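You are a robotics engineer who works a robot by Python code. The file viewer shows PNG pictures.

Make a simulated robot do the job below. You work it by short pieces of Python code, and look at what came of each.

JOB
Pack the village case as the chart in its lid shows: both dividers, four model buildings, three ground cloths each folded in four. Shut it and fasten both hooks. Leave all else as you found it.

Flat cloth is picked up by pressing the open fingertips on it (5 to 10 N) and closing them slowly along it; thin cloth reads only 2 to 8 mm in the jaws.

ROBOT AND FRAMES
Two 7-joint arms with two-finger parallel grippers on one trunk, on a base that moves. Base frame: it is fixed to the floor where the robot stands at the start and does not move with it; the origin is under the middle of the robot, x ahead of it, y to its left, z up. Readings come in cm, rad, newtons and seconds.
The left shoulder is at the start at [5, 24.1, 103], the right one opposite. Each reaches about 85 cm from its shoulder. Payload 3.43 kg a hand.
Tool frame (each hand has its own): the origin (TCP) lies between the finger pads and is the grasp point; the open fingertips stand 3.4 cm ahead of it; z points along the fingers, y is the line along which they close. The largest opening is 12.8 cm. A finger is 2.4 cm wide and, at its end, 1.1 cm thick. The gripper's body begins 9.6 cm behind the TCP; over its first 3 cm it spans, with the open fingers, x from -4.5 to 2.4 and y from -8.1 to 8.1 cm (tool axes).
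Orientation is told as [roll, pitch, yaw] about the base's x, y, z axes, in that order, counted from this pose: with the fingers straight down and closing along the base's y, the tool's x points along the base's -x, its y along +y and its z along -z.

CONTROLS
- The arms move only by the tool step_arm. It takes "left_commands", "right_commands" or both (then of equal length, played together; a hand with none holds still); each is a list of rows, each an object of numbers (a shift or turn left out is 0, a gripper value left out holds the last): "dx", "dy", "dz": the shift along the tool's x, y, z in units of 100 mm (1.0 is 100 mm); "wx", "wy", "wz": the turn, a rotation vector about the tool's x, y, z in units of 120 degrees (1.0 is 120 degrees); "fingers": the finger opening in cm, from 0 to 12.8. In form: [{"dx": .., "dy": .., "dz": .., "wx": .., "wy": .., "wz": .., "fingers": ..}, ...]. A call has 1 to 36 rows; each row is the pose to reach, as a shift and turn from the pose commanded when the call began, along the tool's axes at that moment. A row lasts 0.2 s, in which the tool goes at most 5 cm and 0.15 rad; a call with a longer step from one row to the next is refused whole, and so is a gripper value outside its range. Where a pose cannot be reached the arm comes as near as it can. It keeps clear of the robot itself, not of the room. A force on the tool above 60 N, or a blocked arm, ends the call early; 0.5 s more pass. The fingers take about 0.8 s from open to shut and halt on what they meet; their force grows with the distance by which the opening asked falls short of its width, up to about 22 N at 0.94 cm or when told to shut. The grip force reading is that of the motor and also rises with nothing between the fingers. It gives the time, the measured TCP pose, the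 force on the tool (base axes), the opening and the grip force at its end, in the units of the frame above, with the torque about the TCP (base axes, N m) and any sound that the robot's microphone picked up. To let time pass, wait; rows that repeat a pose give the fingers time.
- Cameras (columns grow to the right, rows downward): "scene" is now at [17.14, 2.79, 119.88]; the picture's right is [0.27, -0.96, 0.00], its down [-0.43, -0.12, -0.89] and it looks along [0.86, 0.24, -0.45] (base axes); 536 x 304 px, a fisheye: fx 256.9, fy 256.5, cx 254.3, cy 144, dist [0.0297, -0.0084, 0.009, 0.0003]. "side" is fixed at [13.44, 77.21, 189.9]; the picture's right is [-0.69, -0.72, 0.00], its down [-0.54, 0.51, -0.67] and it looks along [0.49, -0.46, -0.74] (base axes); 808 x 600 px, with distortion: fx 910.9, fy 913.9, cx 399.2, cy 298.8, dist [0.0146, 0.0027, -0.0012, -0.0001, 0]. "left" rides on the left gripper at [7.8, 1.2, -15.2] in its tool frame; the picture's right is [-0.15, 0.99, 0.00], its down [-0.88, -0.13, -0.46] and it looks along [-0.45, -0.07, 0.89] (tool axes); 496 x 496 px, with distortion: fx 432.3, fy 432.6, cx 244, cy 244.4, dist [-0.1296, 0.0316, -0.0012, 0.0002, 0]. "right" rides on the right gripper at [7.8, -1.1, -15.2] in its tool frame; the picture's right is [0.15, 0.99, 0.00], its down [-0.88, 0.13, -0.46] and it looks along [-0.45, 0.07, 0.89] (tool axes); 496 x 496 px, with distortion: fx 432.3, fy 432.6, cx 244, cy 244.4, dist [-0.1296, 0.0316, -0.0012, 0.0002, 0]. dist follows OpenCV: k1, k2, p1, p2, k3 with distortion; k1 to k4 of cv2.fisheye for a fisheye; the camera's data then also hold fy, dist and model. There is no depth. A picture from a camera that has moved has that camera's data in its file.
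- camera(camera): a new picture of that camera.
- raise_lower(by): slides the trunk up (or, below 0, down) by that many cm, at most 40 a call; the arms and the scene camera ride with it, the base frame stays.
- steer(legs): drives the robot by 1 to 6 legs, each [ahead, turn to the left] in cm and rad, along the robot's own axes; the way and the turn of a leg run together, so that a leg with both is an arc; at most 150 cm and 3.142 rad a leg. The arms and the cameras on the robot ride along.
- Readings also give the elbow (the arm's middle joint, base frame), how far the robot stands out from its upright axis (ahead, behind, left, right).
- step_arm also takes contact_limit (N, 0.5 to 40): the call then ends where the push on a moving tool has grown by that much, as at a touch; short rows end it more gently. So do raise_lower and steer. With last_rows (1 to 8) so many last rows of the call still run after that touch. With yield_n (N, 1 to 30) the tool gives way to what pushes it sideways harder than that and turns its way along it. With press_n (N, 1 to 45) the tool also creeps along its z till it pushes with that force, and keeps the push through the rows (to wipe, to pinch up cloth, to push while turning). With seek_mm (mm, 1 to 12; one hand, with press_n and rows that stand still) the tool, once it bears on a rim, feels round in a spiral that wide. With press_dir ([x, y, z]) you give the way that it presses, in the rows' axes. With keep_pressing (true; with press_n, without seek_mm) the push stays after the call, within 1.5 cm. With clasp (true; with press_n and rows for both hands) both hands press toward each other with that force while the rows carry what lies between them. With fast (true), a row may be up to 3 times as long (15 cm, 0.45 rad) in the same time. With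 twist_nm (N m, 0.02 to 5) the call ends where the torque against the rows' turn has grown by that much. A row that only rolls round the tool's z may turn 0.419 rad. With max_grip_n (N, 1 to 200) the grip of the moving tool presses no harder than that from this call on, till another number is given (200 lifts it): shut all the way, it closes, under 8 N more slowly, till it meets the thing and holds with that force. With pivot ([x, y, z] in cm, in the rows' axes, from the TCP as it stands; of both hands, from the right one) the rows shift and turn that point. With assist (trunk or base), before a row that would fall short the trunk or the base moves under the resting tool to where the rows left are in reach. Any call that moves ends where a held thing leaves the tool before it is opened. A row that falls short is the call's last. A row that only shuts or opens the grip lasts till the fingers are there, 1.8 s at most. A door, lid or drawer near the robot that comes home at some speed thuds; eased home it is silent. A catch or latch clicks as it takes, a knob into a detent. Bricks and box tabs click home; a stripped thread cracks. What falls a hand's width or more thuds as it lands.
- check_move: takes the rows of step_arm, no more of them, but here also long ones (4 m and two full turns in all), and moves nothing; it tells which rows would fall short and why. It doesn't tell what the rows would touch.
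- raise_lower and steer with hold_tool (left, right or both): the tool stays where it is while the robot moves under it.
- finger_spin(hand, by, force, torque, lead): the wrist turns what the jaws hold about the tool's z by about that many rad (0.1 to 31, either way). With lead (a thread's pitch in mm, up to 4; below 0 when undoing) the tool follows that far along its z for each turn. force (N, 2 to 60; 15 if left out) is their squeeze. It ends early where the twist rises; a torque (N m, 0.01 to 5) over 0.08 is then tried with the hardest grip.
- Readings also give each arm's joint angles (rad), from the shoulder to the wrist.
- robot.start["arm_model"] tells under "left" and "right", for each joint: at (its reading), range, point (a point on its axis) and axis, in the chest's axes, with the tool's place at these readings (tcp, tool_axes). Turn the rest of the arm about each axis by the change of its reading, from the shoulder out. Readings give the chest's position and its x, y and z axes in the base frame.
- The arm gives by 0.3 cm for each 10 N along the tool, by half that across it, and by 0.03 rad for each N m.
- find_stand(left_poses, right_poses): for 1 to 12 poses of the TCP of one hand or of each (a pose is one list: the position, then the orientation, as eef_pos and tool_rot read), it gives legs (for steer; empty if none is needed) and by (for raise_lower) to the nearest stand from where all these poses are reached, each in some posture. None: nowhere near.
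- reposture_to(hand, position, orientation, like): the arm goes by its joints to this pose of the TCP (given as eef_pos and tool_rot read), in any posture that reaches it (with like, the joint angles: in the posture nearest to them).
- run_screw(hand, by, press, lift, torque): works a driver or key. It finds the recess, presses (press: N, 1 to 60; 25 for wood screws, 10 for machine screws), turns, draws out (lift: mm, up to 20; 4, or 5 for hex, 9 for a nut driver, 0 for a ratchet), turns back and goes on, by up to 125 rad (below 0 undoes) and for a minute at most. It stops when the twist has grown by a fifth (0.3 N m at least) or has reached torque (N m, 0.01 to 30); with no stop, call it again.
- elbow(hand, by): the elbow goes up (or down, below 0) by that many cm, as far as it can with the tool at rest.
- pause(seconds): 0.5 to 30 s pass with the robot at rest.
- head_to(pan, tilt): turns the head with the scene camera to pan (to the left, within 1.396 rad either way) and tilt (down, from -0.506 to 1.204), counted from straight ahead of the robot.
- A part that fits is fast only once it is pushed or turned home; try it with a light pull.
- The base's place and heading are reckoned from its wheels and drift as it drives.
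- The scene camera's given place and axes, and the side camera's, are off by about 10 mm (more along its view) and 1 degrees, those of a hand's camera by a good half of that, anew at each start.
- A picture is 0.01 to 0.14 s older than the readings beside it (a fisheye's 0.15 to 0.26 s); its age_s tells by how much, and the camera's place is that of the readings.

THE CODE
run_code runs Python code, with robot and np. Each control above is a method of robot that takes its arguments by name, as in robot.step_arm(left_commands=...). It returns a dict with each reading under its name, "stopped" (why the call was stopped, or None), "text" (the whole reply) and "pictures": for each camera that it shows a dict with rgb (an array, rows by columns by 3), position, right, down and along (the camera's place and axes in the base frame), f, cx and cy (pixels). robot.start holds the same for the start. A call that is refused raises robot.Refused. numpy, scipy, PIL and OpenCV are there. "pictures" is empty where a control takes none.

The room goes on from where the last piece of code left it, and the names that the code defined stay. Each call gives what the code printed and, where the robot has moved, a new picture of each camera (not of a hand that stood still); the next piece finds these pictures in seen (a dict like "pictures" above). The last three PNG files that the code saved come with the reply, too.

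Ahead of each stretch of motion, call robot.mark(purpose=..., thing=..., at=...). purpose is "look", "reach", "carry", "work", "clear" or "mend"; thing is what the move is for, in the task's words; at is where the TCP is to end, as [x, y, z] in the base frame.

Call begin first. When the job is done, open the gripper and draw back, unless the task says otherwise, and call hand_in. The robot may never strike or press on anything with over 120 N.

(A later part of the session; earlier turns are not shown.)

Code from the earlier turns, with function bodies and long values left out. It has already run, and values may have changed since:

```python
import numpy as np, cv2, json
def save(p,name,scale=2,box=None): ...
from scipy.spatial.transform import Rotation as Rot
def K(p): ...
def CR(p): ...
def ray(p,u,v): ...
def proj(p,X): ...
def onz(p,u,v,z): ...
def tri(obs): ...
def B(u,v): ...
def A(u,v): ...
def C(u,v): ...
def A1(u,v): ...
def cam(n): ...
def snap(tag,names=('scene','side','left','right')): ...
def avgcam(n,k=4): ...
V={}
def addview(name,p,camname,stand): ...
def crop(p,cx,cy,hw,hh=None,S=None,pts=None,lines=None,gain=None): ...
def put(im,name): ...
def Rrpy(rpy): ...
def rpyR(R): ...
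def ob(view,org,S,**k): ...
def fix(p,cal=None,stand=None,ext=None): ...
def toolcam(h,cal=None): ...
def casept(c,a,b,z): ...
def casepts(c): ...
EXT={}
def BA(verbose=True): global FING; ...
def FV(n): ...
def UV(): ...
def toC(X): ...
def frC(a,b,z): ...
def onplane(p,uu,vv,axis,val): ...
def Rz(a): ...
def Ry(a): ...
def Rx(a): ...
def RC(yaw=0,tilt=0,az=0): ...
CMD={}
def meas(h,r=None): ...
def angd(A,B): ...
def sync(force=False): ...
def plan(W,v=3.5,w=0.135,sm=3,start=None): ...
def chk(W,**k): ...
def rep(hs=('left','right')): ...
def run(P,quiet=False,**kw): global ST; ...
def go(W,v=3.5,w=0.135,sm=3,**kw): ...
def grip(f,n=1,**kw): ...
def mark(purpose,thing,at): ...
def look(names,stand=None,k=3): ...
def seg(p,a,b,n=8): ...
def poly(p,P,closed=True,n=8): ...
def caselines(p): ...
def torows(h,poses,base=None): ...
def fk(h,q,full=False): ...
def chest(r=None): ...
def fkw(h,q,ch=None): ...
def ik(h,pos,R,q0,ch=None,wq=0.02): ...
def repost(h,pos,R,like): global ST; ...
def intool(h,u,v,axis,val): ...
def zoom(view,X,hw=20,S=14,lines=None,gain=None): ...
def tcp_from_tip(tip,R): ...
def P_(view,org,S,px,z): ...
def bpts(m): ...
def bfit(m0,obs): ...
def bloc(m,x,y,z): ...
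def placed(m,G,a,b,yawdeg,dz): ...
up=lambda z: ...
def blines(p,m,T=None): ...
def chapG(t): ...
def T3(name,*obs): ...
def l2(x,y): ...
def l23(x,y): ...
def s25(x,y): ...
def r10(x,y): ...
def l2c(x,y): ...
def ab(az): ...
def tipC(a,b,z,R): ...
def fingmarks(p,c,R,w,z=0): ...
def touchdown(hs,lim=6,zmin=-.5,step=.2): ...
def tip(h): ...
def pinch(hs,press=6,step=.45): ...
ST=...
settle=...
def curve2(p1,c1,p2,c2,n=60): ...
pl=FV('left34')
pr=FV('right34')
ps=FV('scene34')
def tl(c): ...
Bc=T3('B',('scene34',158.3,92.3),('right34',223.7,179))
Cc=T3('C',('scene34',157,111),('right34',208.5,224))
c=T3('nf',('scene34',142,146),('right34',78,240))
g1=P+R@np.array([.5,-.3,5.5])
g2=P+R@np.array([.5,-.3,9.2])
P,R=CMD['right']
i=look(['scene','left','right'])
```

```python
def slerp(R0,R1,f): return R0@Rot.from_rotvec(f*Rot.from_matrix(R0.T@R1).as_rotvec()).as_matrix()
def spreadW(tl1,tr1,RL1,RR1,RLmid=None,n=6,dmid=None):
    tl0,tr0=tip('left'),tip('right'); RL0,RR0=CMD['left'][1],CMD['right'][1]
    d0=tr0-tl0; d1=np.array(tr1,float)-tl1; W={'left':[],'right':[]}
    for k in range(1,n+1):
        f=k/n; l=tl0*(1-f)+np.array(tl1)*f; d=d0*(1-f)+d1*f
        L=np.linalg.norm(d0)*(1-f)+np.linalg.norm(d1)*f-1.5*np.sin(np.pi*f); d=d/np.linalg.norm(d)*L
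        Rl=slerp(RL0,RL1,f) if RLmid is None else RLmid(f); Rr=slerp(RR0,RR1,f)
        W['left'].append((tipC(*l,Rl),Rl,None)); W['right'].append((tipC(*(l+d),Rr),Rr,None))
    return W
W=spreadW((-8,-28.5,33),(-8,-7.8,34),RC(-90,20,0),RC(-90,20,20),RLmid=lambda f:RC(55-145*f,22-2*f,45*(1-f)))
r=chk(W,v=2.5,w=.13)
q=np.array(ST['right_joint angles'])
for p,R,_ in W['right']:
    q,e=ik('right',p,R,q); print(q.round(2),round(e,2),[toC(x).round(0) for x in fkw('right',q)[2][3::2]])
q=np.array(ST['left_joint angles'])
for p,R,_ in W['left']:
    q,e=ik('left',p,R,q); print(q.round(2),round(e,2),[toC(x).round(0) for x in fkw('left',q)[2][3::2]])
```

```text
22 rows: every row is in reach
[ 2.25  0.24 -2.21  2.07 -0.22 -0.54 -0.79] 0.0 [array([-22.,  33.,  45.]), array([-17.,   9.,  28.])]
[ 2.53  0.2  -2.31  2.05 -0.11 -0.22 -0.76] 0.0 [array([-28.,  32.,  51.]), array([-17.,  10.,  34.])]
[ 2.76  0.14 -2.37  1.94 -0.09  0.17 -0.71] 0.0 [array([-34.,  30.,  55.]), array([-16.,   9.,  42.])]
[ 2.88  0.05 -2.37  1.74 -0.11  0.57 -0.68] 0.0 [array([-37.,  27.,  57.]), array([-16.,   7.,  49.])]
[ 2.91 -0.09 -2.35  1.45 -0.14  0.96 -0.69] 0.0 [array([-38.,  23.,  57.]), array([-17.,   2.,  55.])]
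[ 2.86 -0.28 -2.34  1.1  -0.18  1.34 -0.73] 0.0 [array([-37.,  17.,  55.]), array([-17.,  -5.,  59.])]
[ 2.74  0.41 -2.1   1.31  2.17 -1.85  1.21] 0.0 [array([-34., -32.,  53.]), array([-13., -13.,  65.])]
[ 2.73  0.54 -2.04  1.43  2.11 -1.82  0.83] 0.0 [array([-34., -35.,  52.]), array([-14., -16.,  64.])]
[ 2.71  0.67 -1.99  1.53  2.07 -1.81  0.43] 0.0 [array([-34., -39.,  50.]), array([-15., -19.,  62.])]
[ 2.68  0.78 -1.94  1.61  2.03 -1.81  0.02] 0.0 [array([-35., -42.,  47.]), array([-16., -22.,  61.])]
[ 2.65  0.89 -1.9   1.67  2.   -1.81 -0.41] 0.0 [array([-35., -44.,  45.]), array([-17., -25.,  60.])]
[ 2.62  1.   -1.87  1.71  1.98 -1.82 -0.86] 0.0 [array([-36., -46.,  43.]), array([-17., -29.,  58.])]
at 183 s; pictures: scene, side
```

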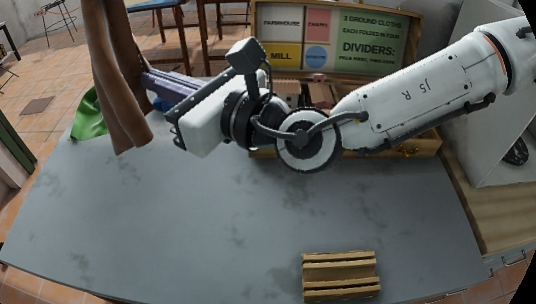

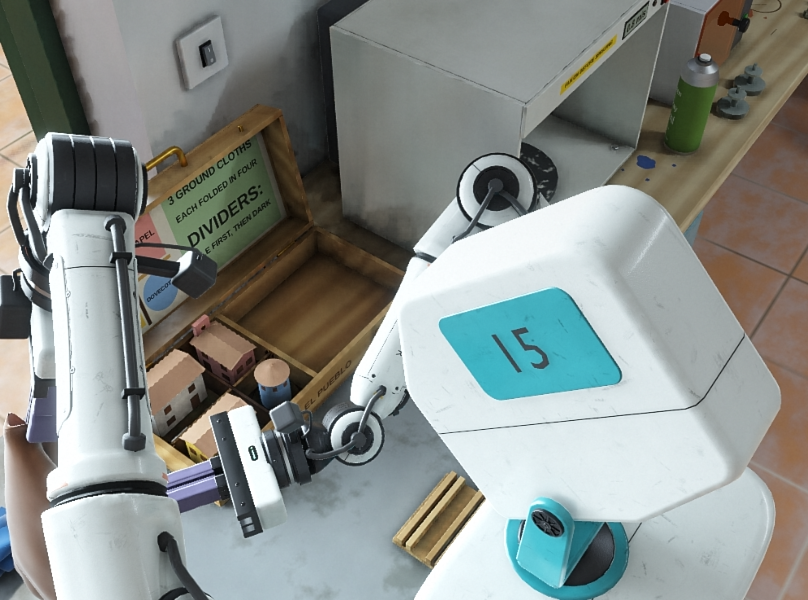

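```python
mark('work','brown ground cloth, spread',W['right'][-1][0])
go(W,v=2.5,w=.13,sm=4); settle()
i=look(['scene','left','right','side']); EXT['side%d'%i]=EXT['side1']
put(crop(FV('scene%d'%i),140,110,140,110,S=4,gain=.7),'a.png'); save(V['left%d'%i],'b.png',2); save(V['right%d'%i],'c.png',2)
print(tip('left'),tip('right'),np.linalg.norm(tip('left')-tip('right')))
```

```text
t 187.9 stopped: None []
left C [ -9.18 -28.59  35.68] rpy [ 19.9  -0.  -90. ] F [0.7, -0.1, -2.9] w 0.32 g 2.9 q [2.618, 1.004, -1.869, 1.719, 1.977, -1.817, -0.853] elb [-36. -46.  43.]
right C [-9.02 -7.47 36.81] rpy [ 18.7   6.4 -88.7] F [-0.7, -1.8, -0.7] w 0.22 g 21.6 q [2.656, -0.154, -1.988, 1.094, -0.609, 1.436, -0.508] elb [-31.  21.  53.]
settled after 2
views 37
crop origin (0, 0) scale 4
[ -8.02 -28.59  32.7 ] [-7.94 -7.86 33.82] 20.760387761311204
at 189 s; pictures: scene, right, left, side, a.png, b.png, c.png
```

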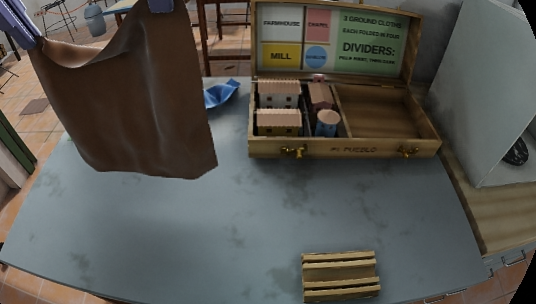

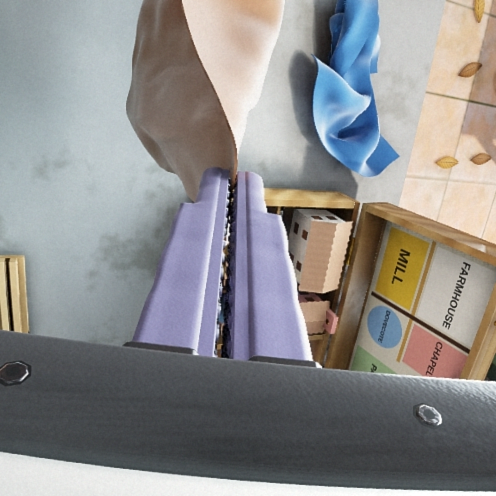

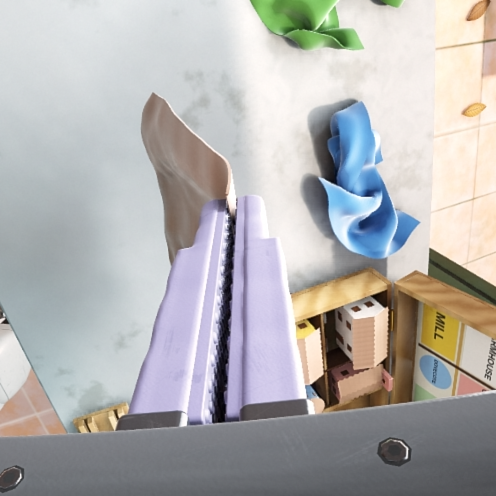

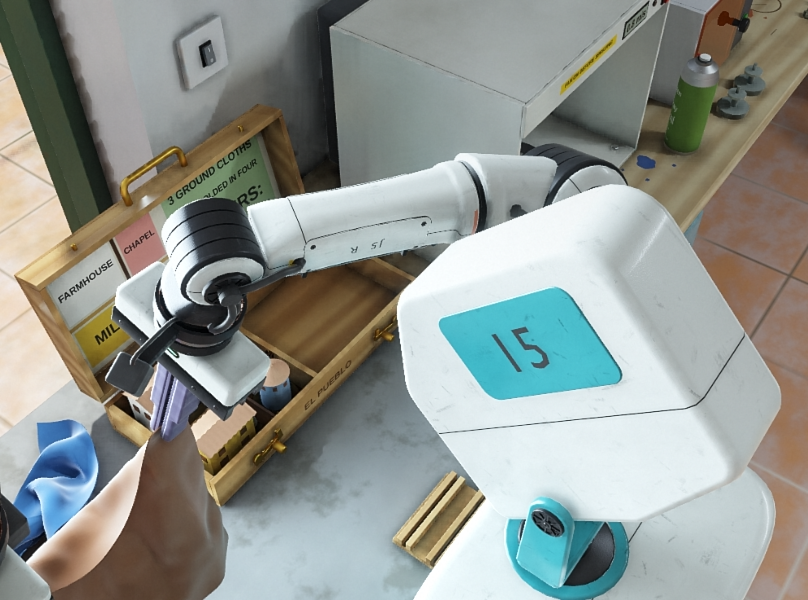

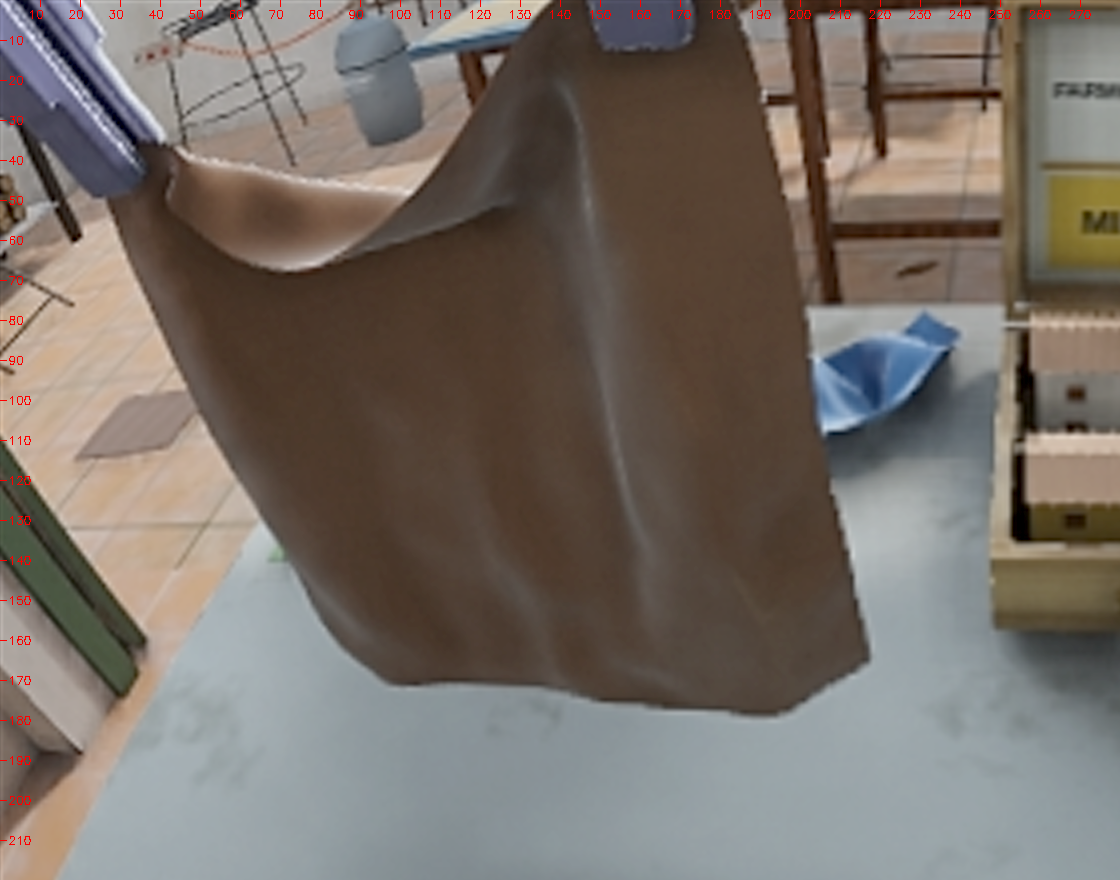

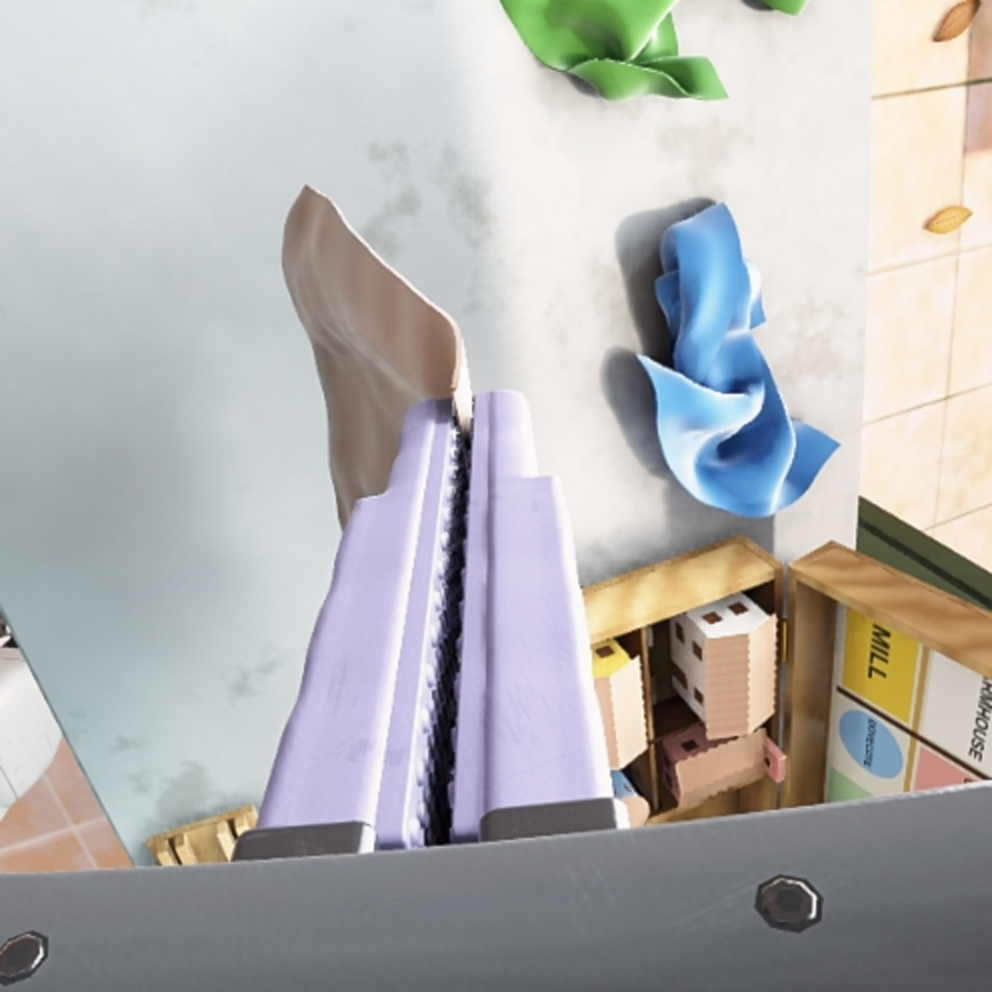

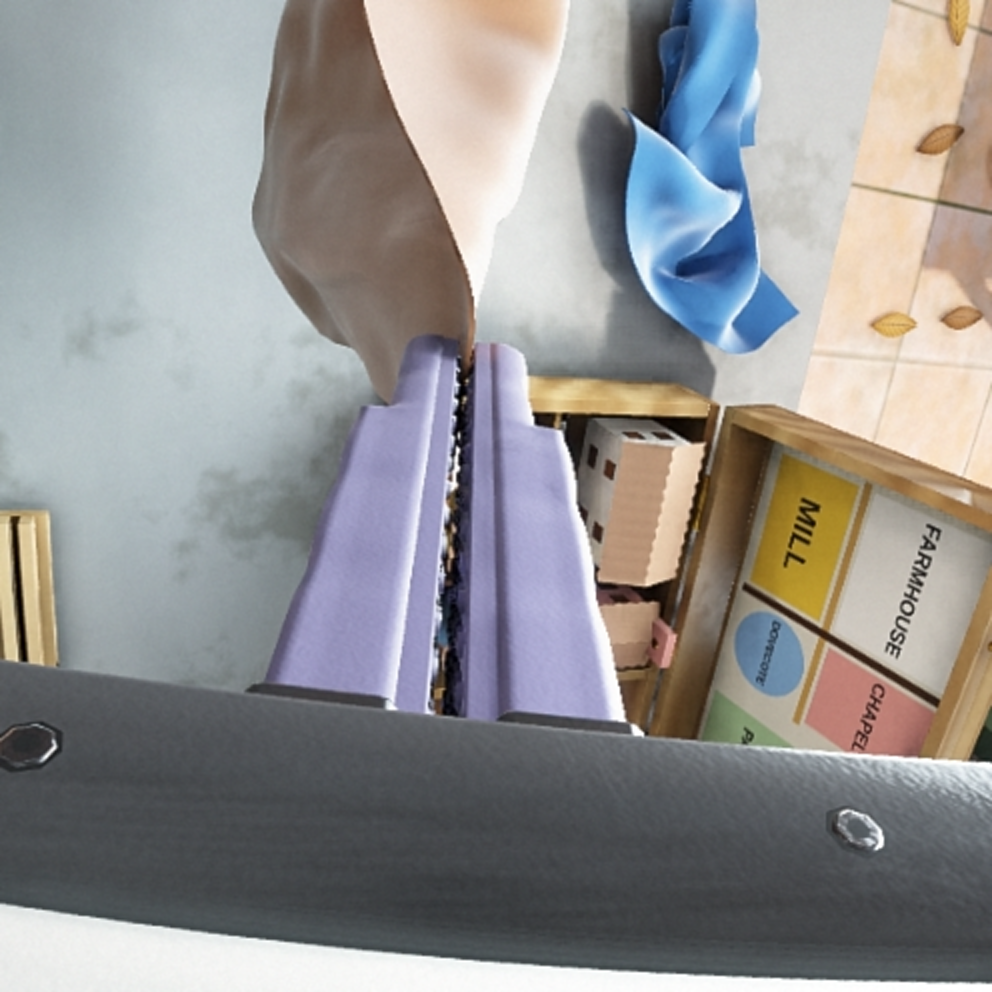

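```python
pl=FV('left37');pr=FV('right37');ps=FV('scene37');pd=FV('side37')
put(crop(ps,60,60,60,60,S=8,gain=.6),'a.png')
put(crop(pd,130,505,130,95,S=4,gain=.7),'b.png')
put(crop(pl,200,170,80,90,S=5,gain=1.3),'c.png')
print('C',onplane(pl,153,93,0,-8).round(1))
for nm,uv in dict(D=(217.5,165),Dn=(196,178.5),Cl=(97,171),mid=(140,173),sag=(73,67.5),Ledge=(27,51),Redge=(186,0)).items(): print(nm,onplane(ps,*uv,0,-8).round(1))
```

```text
crop origin (0, 0) scale 8
crop origin (0, 410) scale 4
crop origin (120, 80) scale 5
C [ -8.  -32.9  14.7]
D [-8.  -4.7  7.3]
Dn [-8.  -9.3  3.2]
Cl [ -8.  -30.5   4.1]
mid [ -8.  -20.3   4.2]
sag [ -8.  -23.3  27.5]
Ledge [ -8.  -30.9  31.4]
Redge [-8.  -5.4 34.2]
at 189 s; pictures: a.png, b.png, c.png
```

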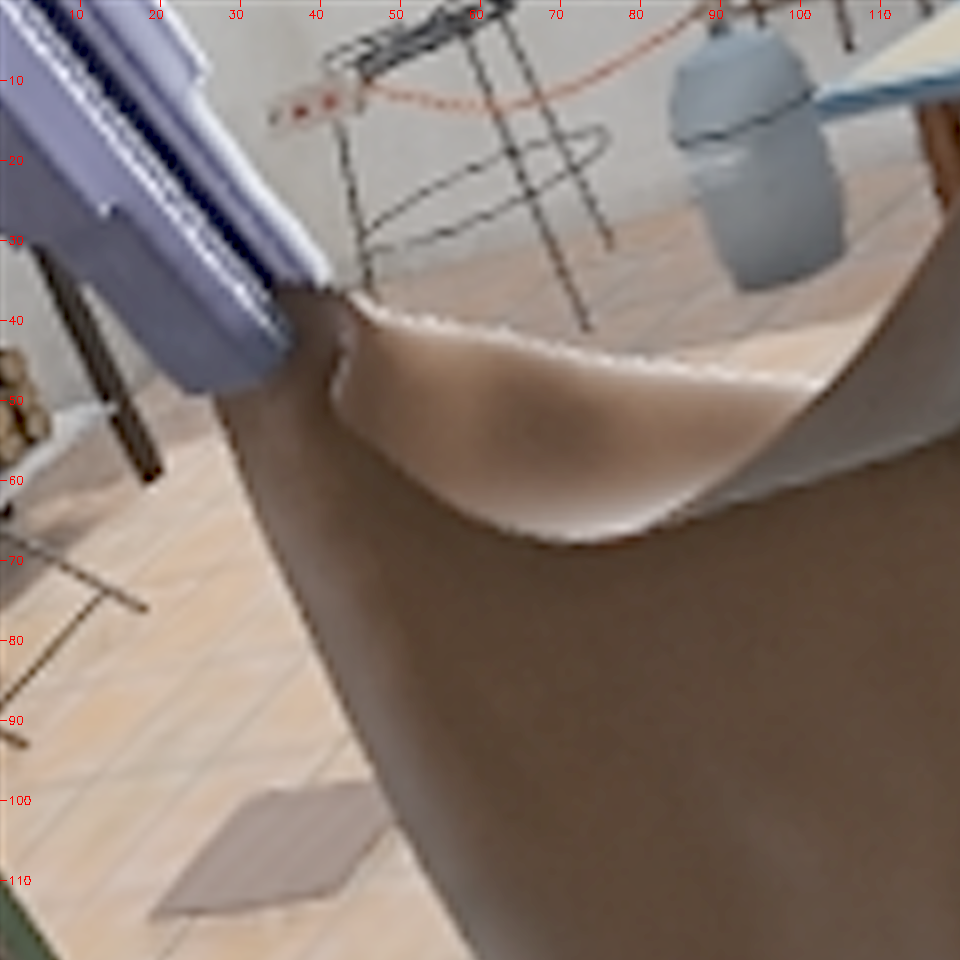

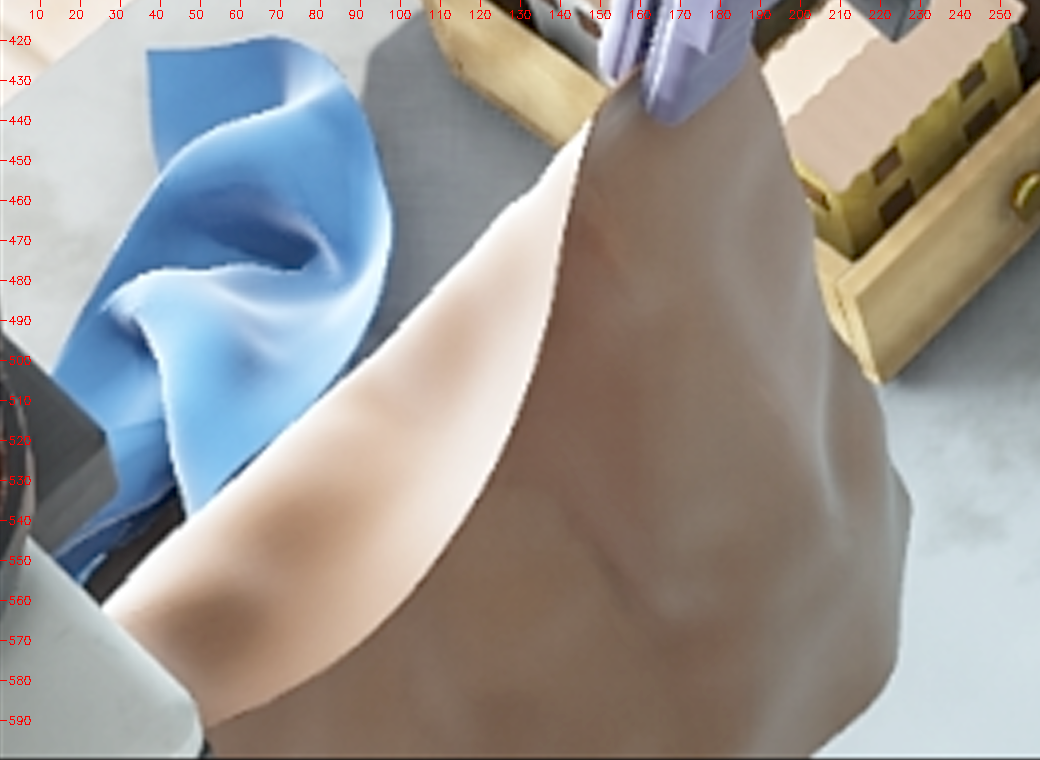

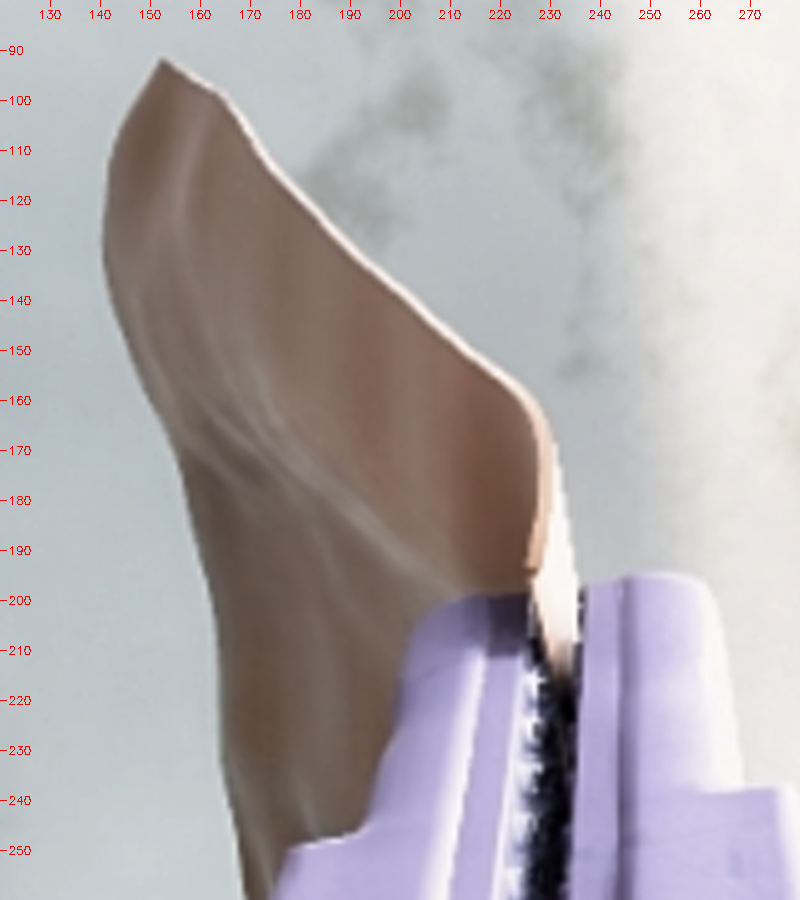

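```python
E=curve2(ps,[(137,0),(128,10),(120,23),(112,36),(104,47),(95,57),(85,65)],pd,[(153,432),(147,442),(141,465),(137,495),(128,520),(115,545),(95,568),(70,583),(51,591)],n=200)
print(E)
E2=[onplane(ps,*uv,0,a) for uv,a in (((73,67.5),-10.8),((60,64.5),-10.5),((50,58),-9.7),((42,50),-8.8),((43,38),-8.2))]
print(np.round(E2,1))
pts=np.vstack([[-8.3,-7.8,35.0],E[:,:3],E2,[-8.2,-28.6,33.4]]); print(np.linalg.norm(np.diff(pts,axis=0),axis=1).sum())
Cc=T3('C',('left37',152.5,92),('scene37',88,160))
print(onplane(pl,152.5,92,2,5),onplane(pl,152.5,92,2,7), proj(ps,[frC(*onplane(pl,152.5,92,2,z)) for z in (4,5,6,7,8)]))
Dc=T3('D',('scene37',217.5,165),('side37',227.5,537))
```

```text
[[-8.510e+00 -1.063e+01  3.499e+01  2.000e-02]
 [-8.890e+00 -1.176e+01  3.413e+01  4.000e-02]
 [-9.310e+00 -1.294e+01  3.288e+01  2.000e-02]
 [-9.850e+00 -1.410e+01  3.166e+01  4.000e-02]
 [-1.011e+01 -1.545e+01  3.057e+01  2.000e-02]
 [-1.034e+01 -1.701e+01  2.958e+01  2.000e-02]
 [-1.040e+01 -1.891e+01  2.874e+01  2.000e-02]]
[[-10.8 -20.6  28.8]
 [-10.5 -22.9  29.4]
 [ -9.7 -25.   30.2]
 [ -8.8 -26.8  31.3]
 [ -8.2 -26.3  32.8]]
26.365999018748333
C [ -7.  -32.2   6.3] [0. 0.]
[ -6.81903136 -32.04295589   5.        ] [ -7.06645009 -32.23816291   7.        ] [[ 94.24385719 166.20075254]
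 [ 91.57486023 163.57061245]
 [ 88.85509155 160.86751462]
 [ 86.08423372 158.08949155]
 [ 83.26205045 155.23457384]]
D [-7.3 -4.8  6.7] [0.22 0.22]
at 189 s; pictures: none, as the robot has not moved
```

```python
RLs,RRs=RC(-90,20,0),RC(-90,20,15)
def both(L,bl,br,dz,Rl=None,Rr=None):
    W={'left':[],'right':[]}
    for x in L:
        a,z=x[:2]; v=x[2] if len(x)>2 else 2.0; t=x[3] if len(x)>3 else None
        R1,R2=(Rl or RLs,Rr or RRs) if t is None else (RC(-90,t,0),RC(-90,t,10))
        W['left'].append((tipC(a,bl,z-dz,R1),R1,None,v)); W['right'].append((tipC(a,br,z,R2),R2,None,v))
    return W
W=both([(-13,30,1.2),(-9,26,1.5),(-4,22,1.8),(4,14.5,1.8)],-31.8,-7.8,1.0)
r=chk(W)
W2=both([(4,14.5),(1.5,11,2,25),(-3,7,2,30),(-8,2.5,2,38)],-31.8,-7.8,0)
r2=chk(W2)
if 'short' not in r['text']:
    mark('work','brown ground cloth, first fold',W['right'][-1][0])
    go(W,sm=3); settle()
    i=look(['scene','left','right','side']); EXT['side%d'%i]=EXT['side1']
    put(crop(FV('scene%d'%i),150,110,130,100,S=4,gain=.7),'a.png'); save(V['left%d'%i],'b.png',2); save(V['right%d'%i],'c.png',2)
    print(tip('left'),tip('right'),np.linalg.norm(tip('left')-tip('right')))
```

```text
22 rows: every row is in reach
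23 rows: every row is in reach
t 193.4 stopped: None []
left C [  2.79 -31.87  16.19] rpy [ 19.8   0.  -90.1] F [0.5, -0.9, -1.1] w 0.32 g 2.9 q [2.194, 1.04, -2.039, 1.681, 1.686, -1.333, -0.967] elb [-31. -47.  36.]
right C [ 2.94 -7.47 17.28] rpy [ 19.3   4.9 -88.8] F [-1.1, -0.5, 0.9] w 0.22 g 21.7 q [2.215, -0.216, -2.131, 1.091, -0.934, 1.122, -0.482] elb [-22.  19.  44.]
settled after 1
views 38
crop origin (20, 10) scale 4
[  3.94 -31.87  13.21] [ 4.05 -7.77 14.3 ] 24.124887564504835
at 193 s; pictures: scene, right, left, side, a.png, b.png, c.png
```

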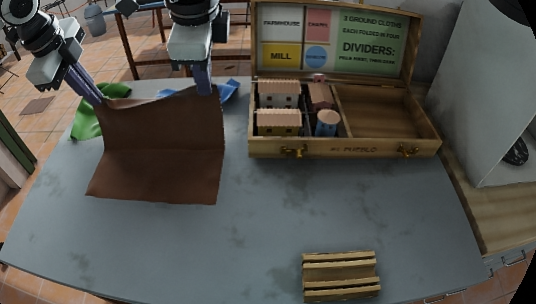

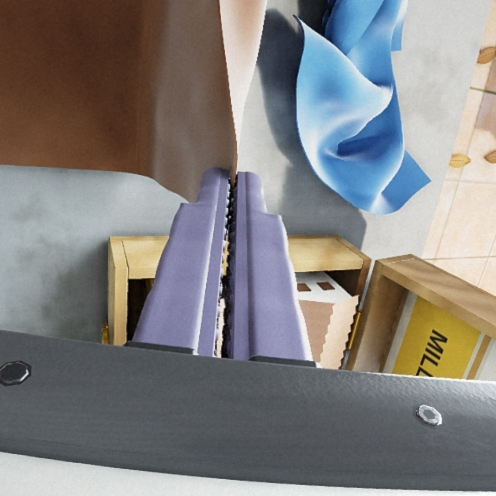

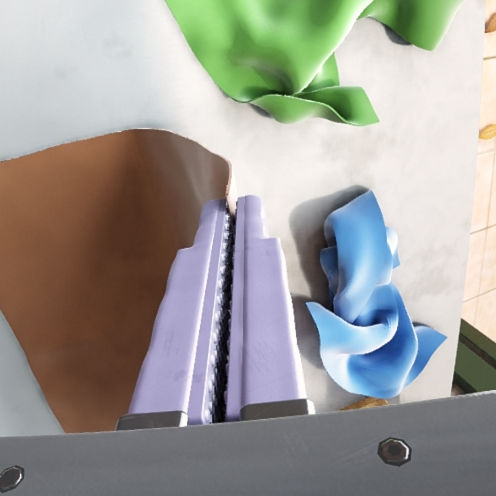

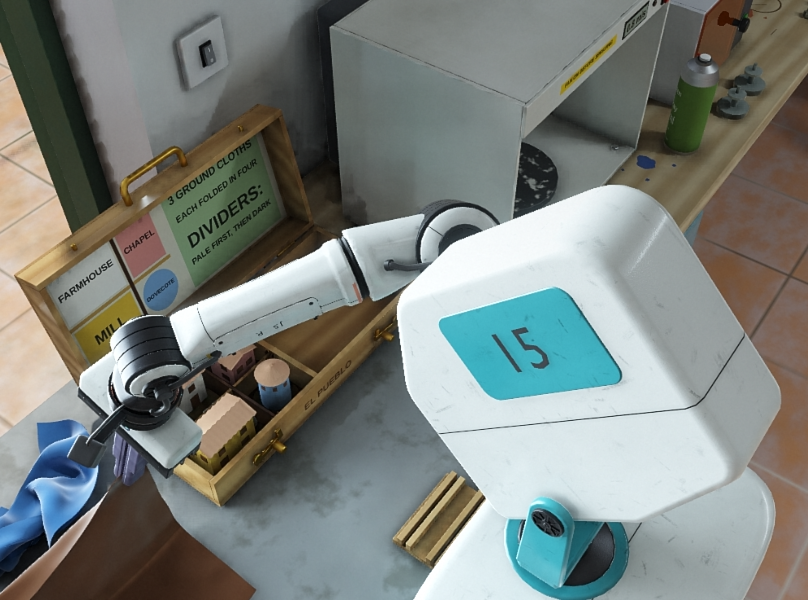

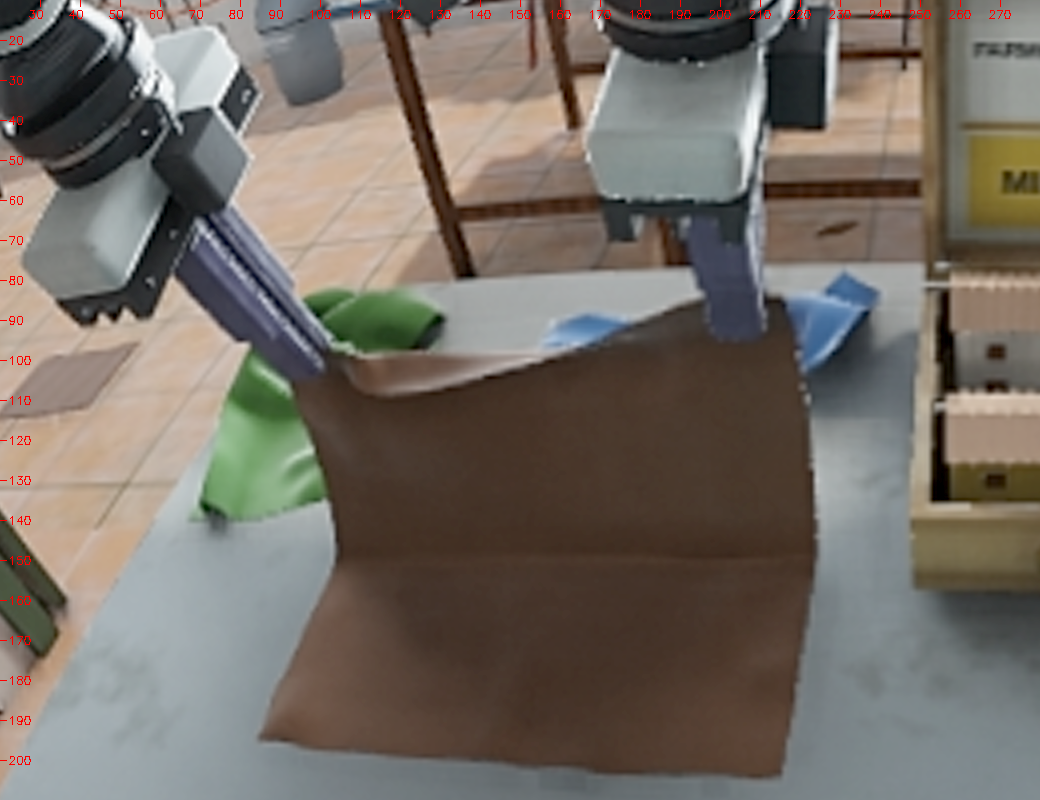

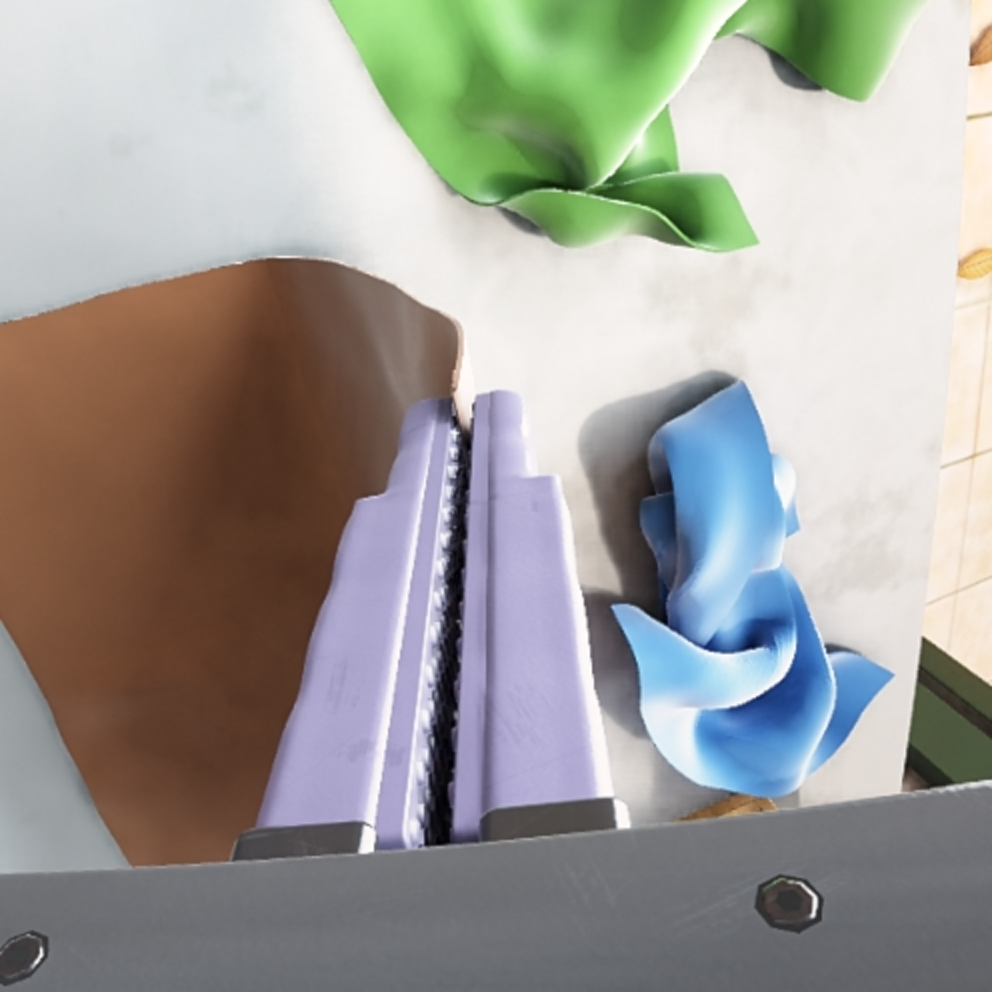

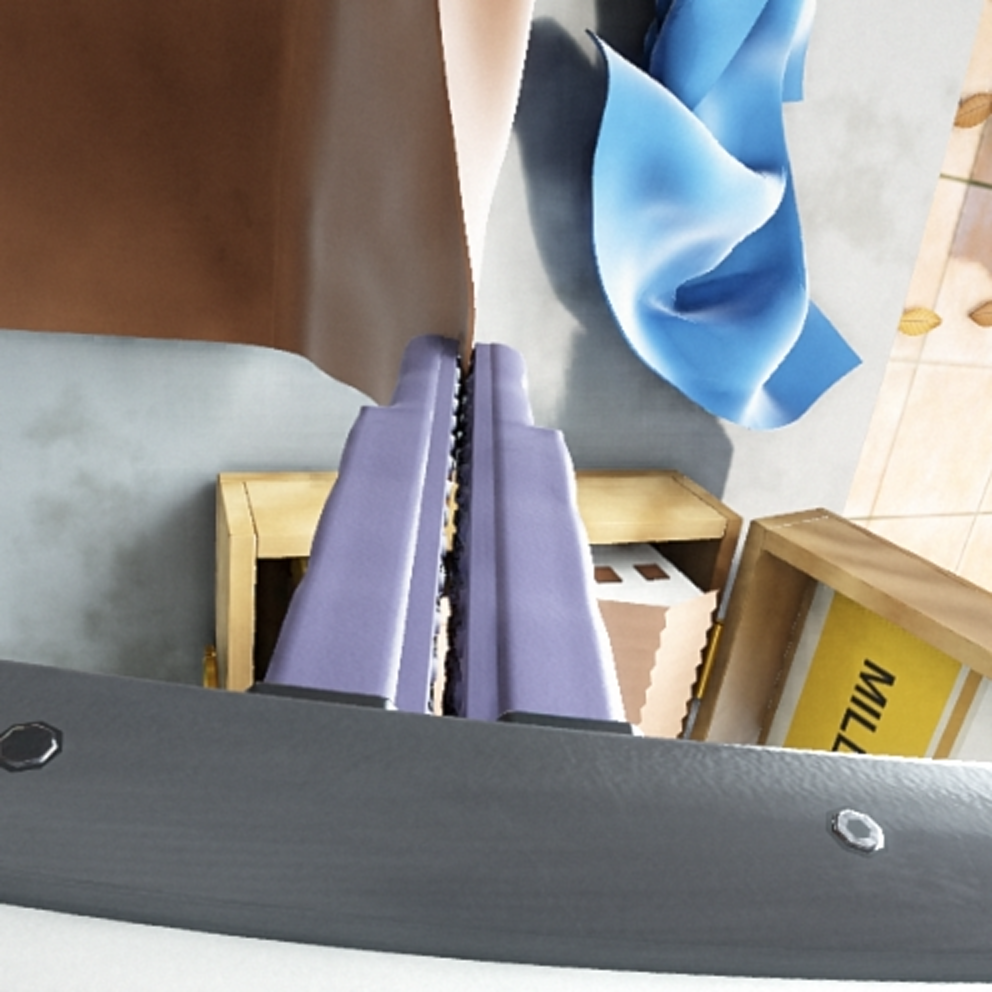

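```python
pl=FV('left38');pr=FV('right38');ps=FV('scene38');pd=FV('side38')
for nm,uv in dict(C=(85,194.7),D=(215.3,204.2),mid=(150,201),Lb=(104,151),Rb=(223.5,150)).items(): print(nm,onplane(ps,*uv,2,0).round(2))
print('D side',onplane(pd,255,589,2,0).round(2))
for uv in [(0,160),(60,146),(120,131)]: print('left edge',onplane(pl,*uv,2,0).round(2))
for uv in [(0,311),(28,360),(65,432)]: print('near edge',onplane(pl,*uv,2,0).round(2))
for uv in [(0,165),(60,168),(120,172)]: print('right edge',onplane(pr,*uv,2,0).round(2))
print('B',onplane(ps,216.5,85,0,3.6).round(2), 'A',onplane(ps,93,105,0,4).round(2))
```

```text
C [-11.47 -34.55   0.  ]
D [-11.44  -5.67   0.  ]
mid [-11.52 -18.59   0.  ]
Lb [  1.13 -35.02   0.  ]
Rb [ 2.02 -5.49  0.  ]
D side [-11.27  -5.68   0.  ]
left edge [ -7.39 -34.75   0.  ]
left edge [ -3.47 -34.67   0.  ]
left edge [  0.6 -34.7   0. ]
near edge [-11.51 -24.21   0.  ]
near edge [-11.3  -19.32  -0.  ]
near edge [-11.41 -10.75   0.  ]
right edge [-7.47 -5.41  0.  ]
right edge [-3.53 -5.31  0.  ]
right edge [ 0.64 -5.15  0.  ]
B [ 3.6  -5.48 15.56] A [  4.   -33.92  11.78]
at 193 s; pictures: none, as the robot has not moved
```

```python
W={'left':[],'right':[]}
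for (a,z,t,da,dz) in [(-1.5,12.2,24,.3,1.0),(-5.8,8.6,29,.7,.7),(-8.4,5.0,34,1.1,.3),(-9.6,2.2,38,1.3,0)]:
    R1,R2=RC(-90,t,0),RC(-90,t,6)
    W['left'].append((tipC(a+da,-32.1,z-dz,R1),R1,None)); W['right'].append((tipC(a,-7.9,z,R2),R2,None))
r=chk(W,v=1.8)
if 'short' not in r['text']:
    mark('work','brown ground cloth, first fold',W['right'][-1][0])
    go(W,v=1.8,sm=3)
    i=look(['scene','left','right','side']); EXT['side%d'%i]=EXT['side1']
    put(crop(FV('scene%d'%i),150,160,100,70,S=5,gain=.7),'a.png'); save(V['left%d'%i],'b.png',2); save(V['right%d'%i],'c.png',2)
    print(tip('left'),tip('right'),np.linalg.norm(tip('left')-tip('right')))
```

```text
14 rows: every row is in reach
t 197.5 stopped: None []
left C [-10.45 -32.13   4.42] rpy [ 37.7  -0.1 -90. ] F [1.0, -0.3, -2.7] w 0.32 g 2.7 q [1.995, 1.696, -2.147, 2.463, 0.901, -1.079, -0.628] elb [-47. -52.  25.]
right C [-11.72  -7.65   4.55] rpy [ 37.6   3.2 -88.7] F [-1.3, 1.9, 0.3] w 0.22 g 21.5 q [1.745, -0.148, -1.805, 1.88, -2.1, 1.522, 0.524] elb [-16.  21.  32.]
views 39
crop origin (50, 90) scale 5
[ -8.37 -32.12   1.94] [-9.65 -7.85  2.07] 24.30407784714326
at 198 s; pictures: scene, right, left, side, a.png, b.png, c.png
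```

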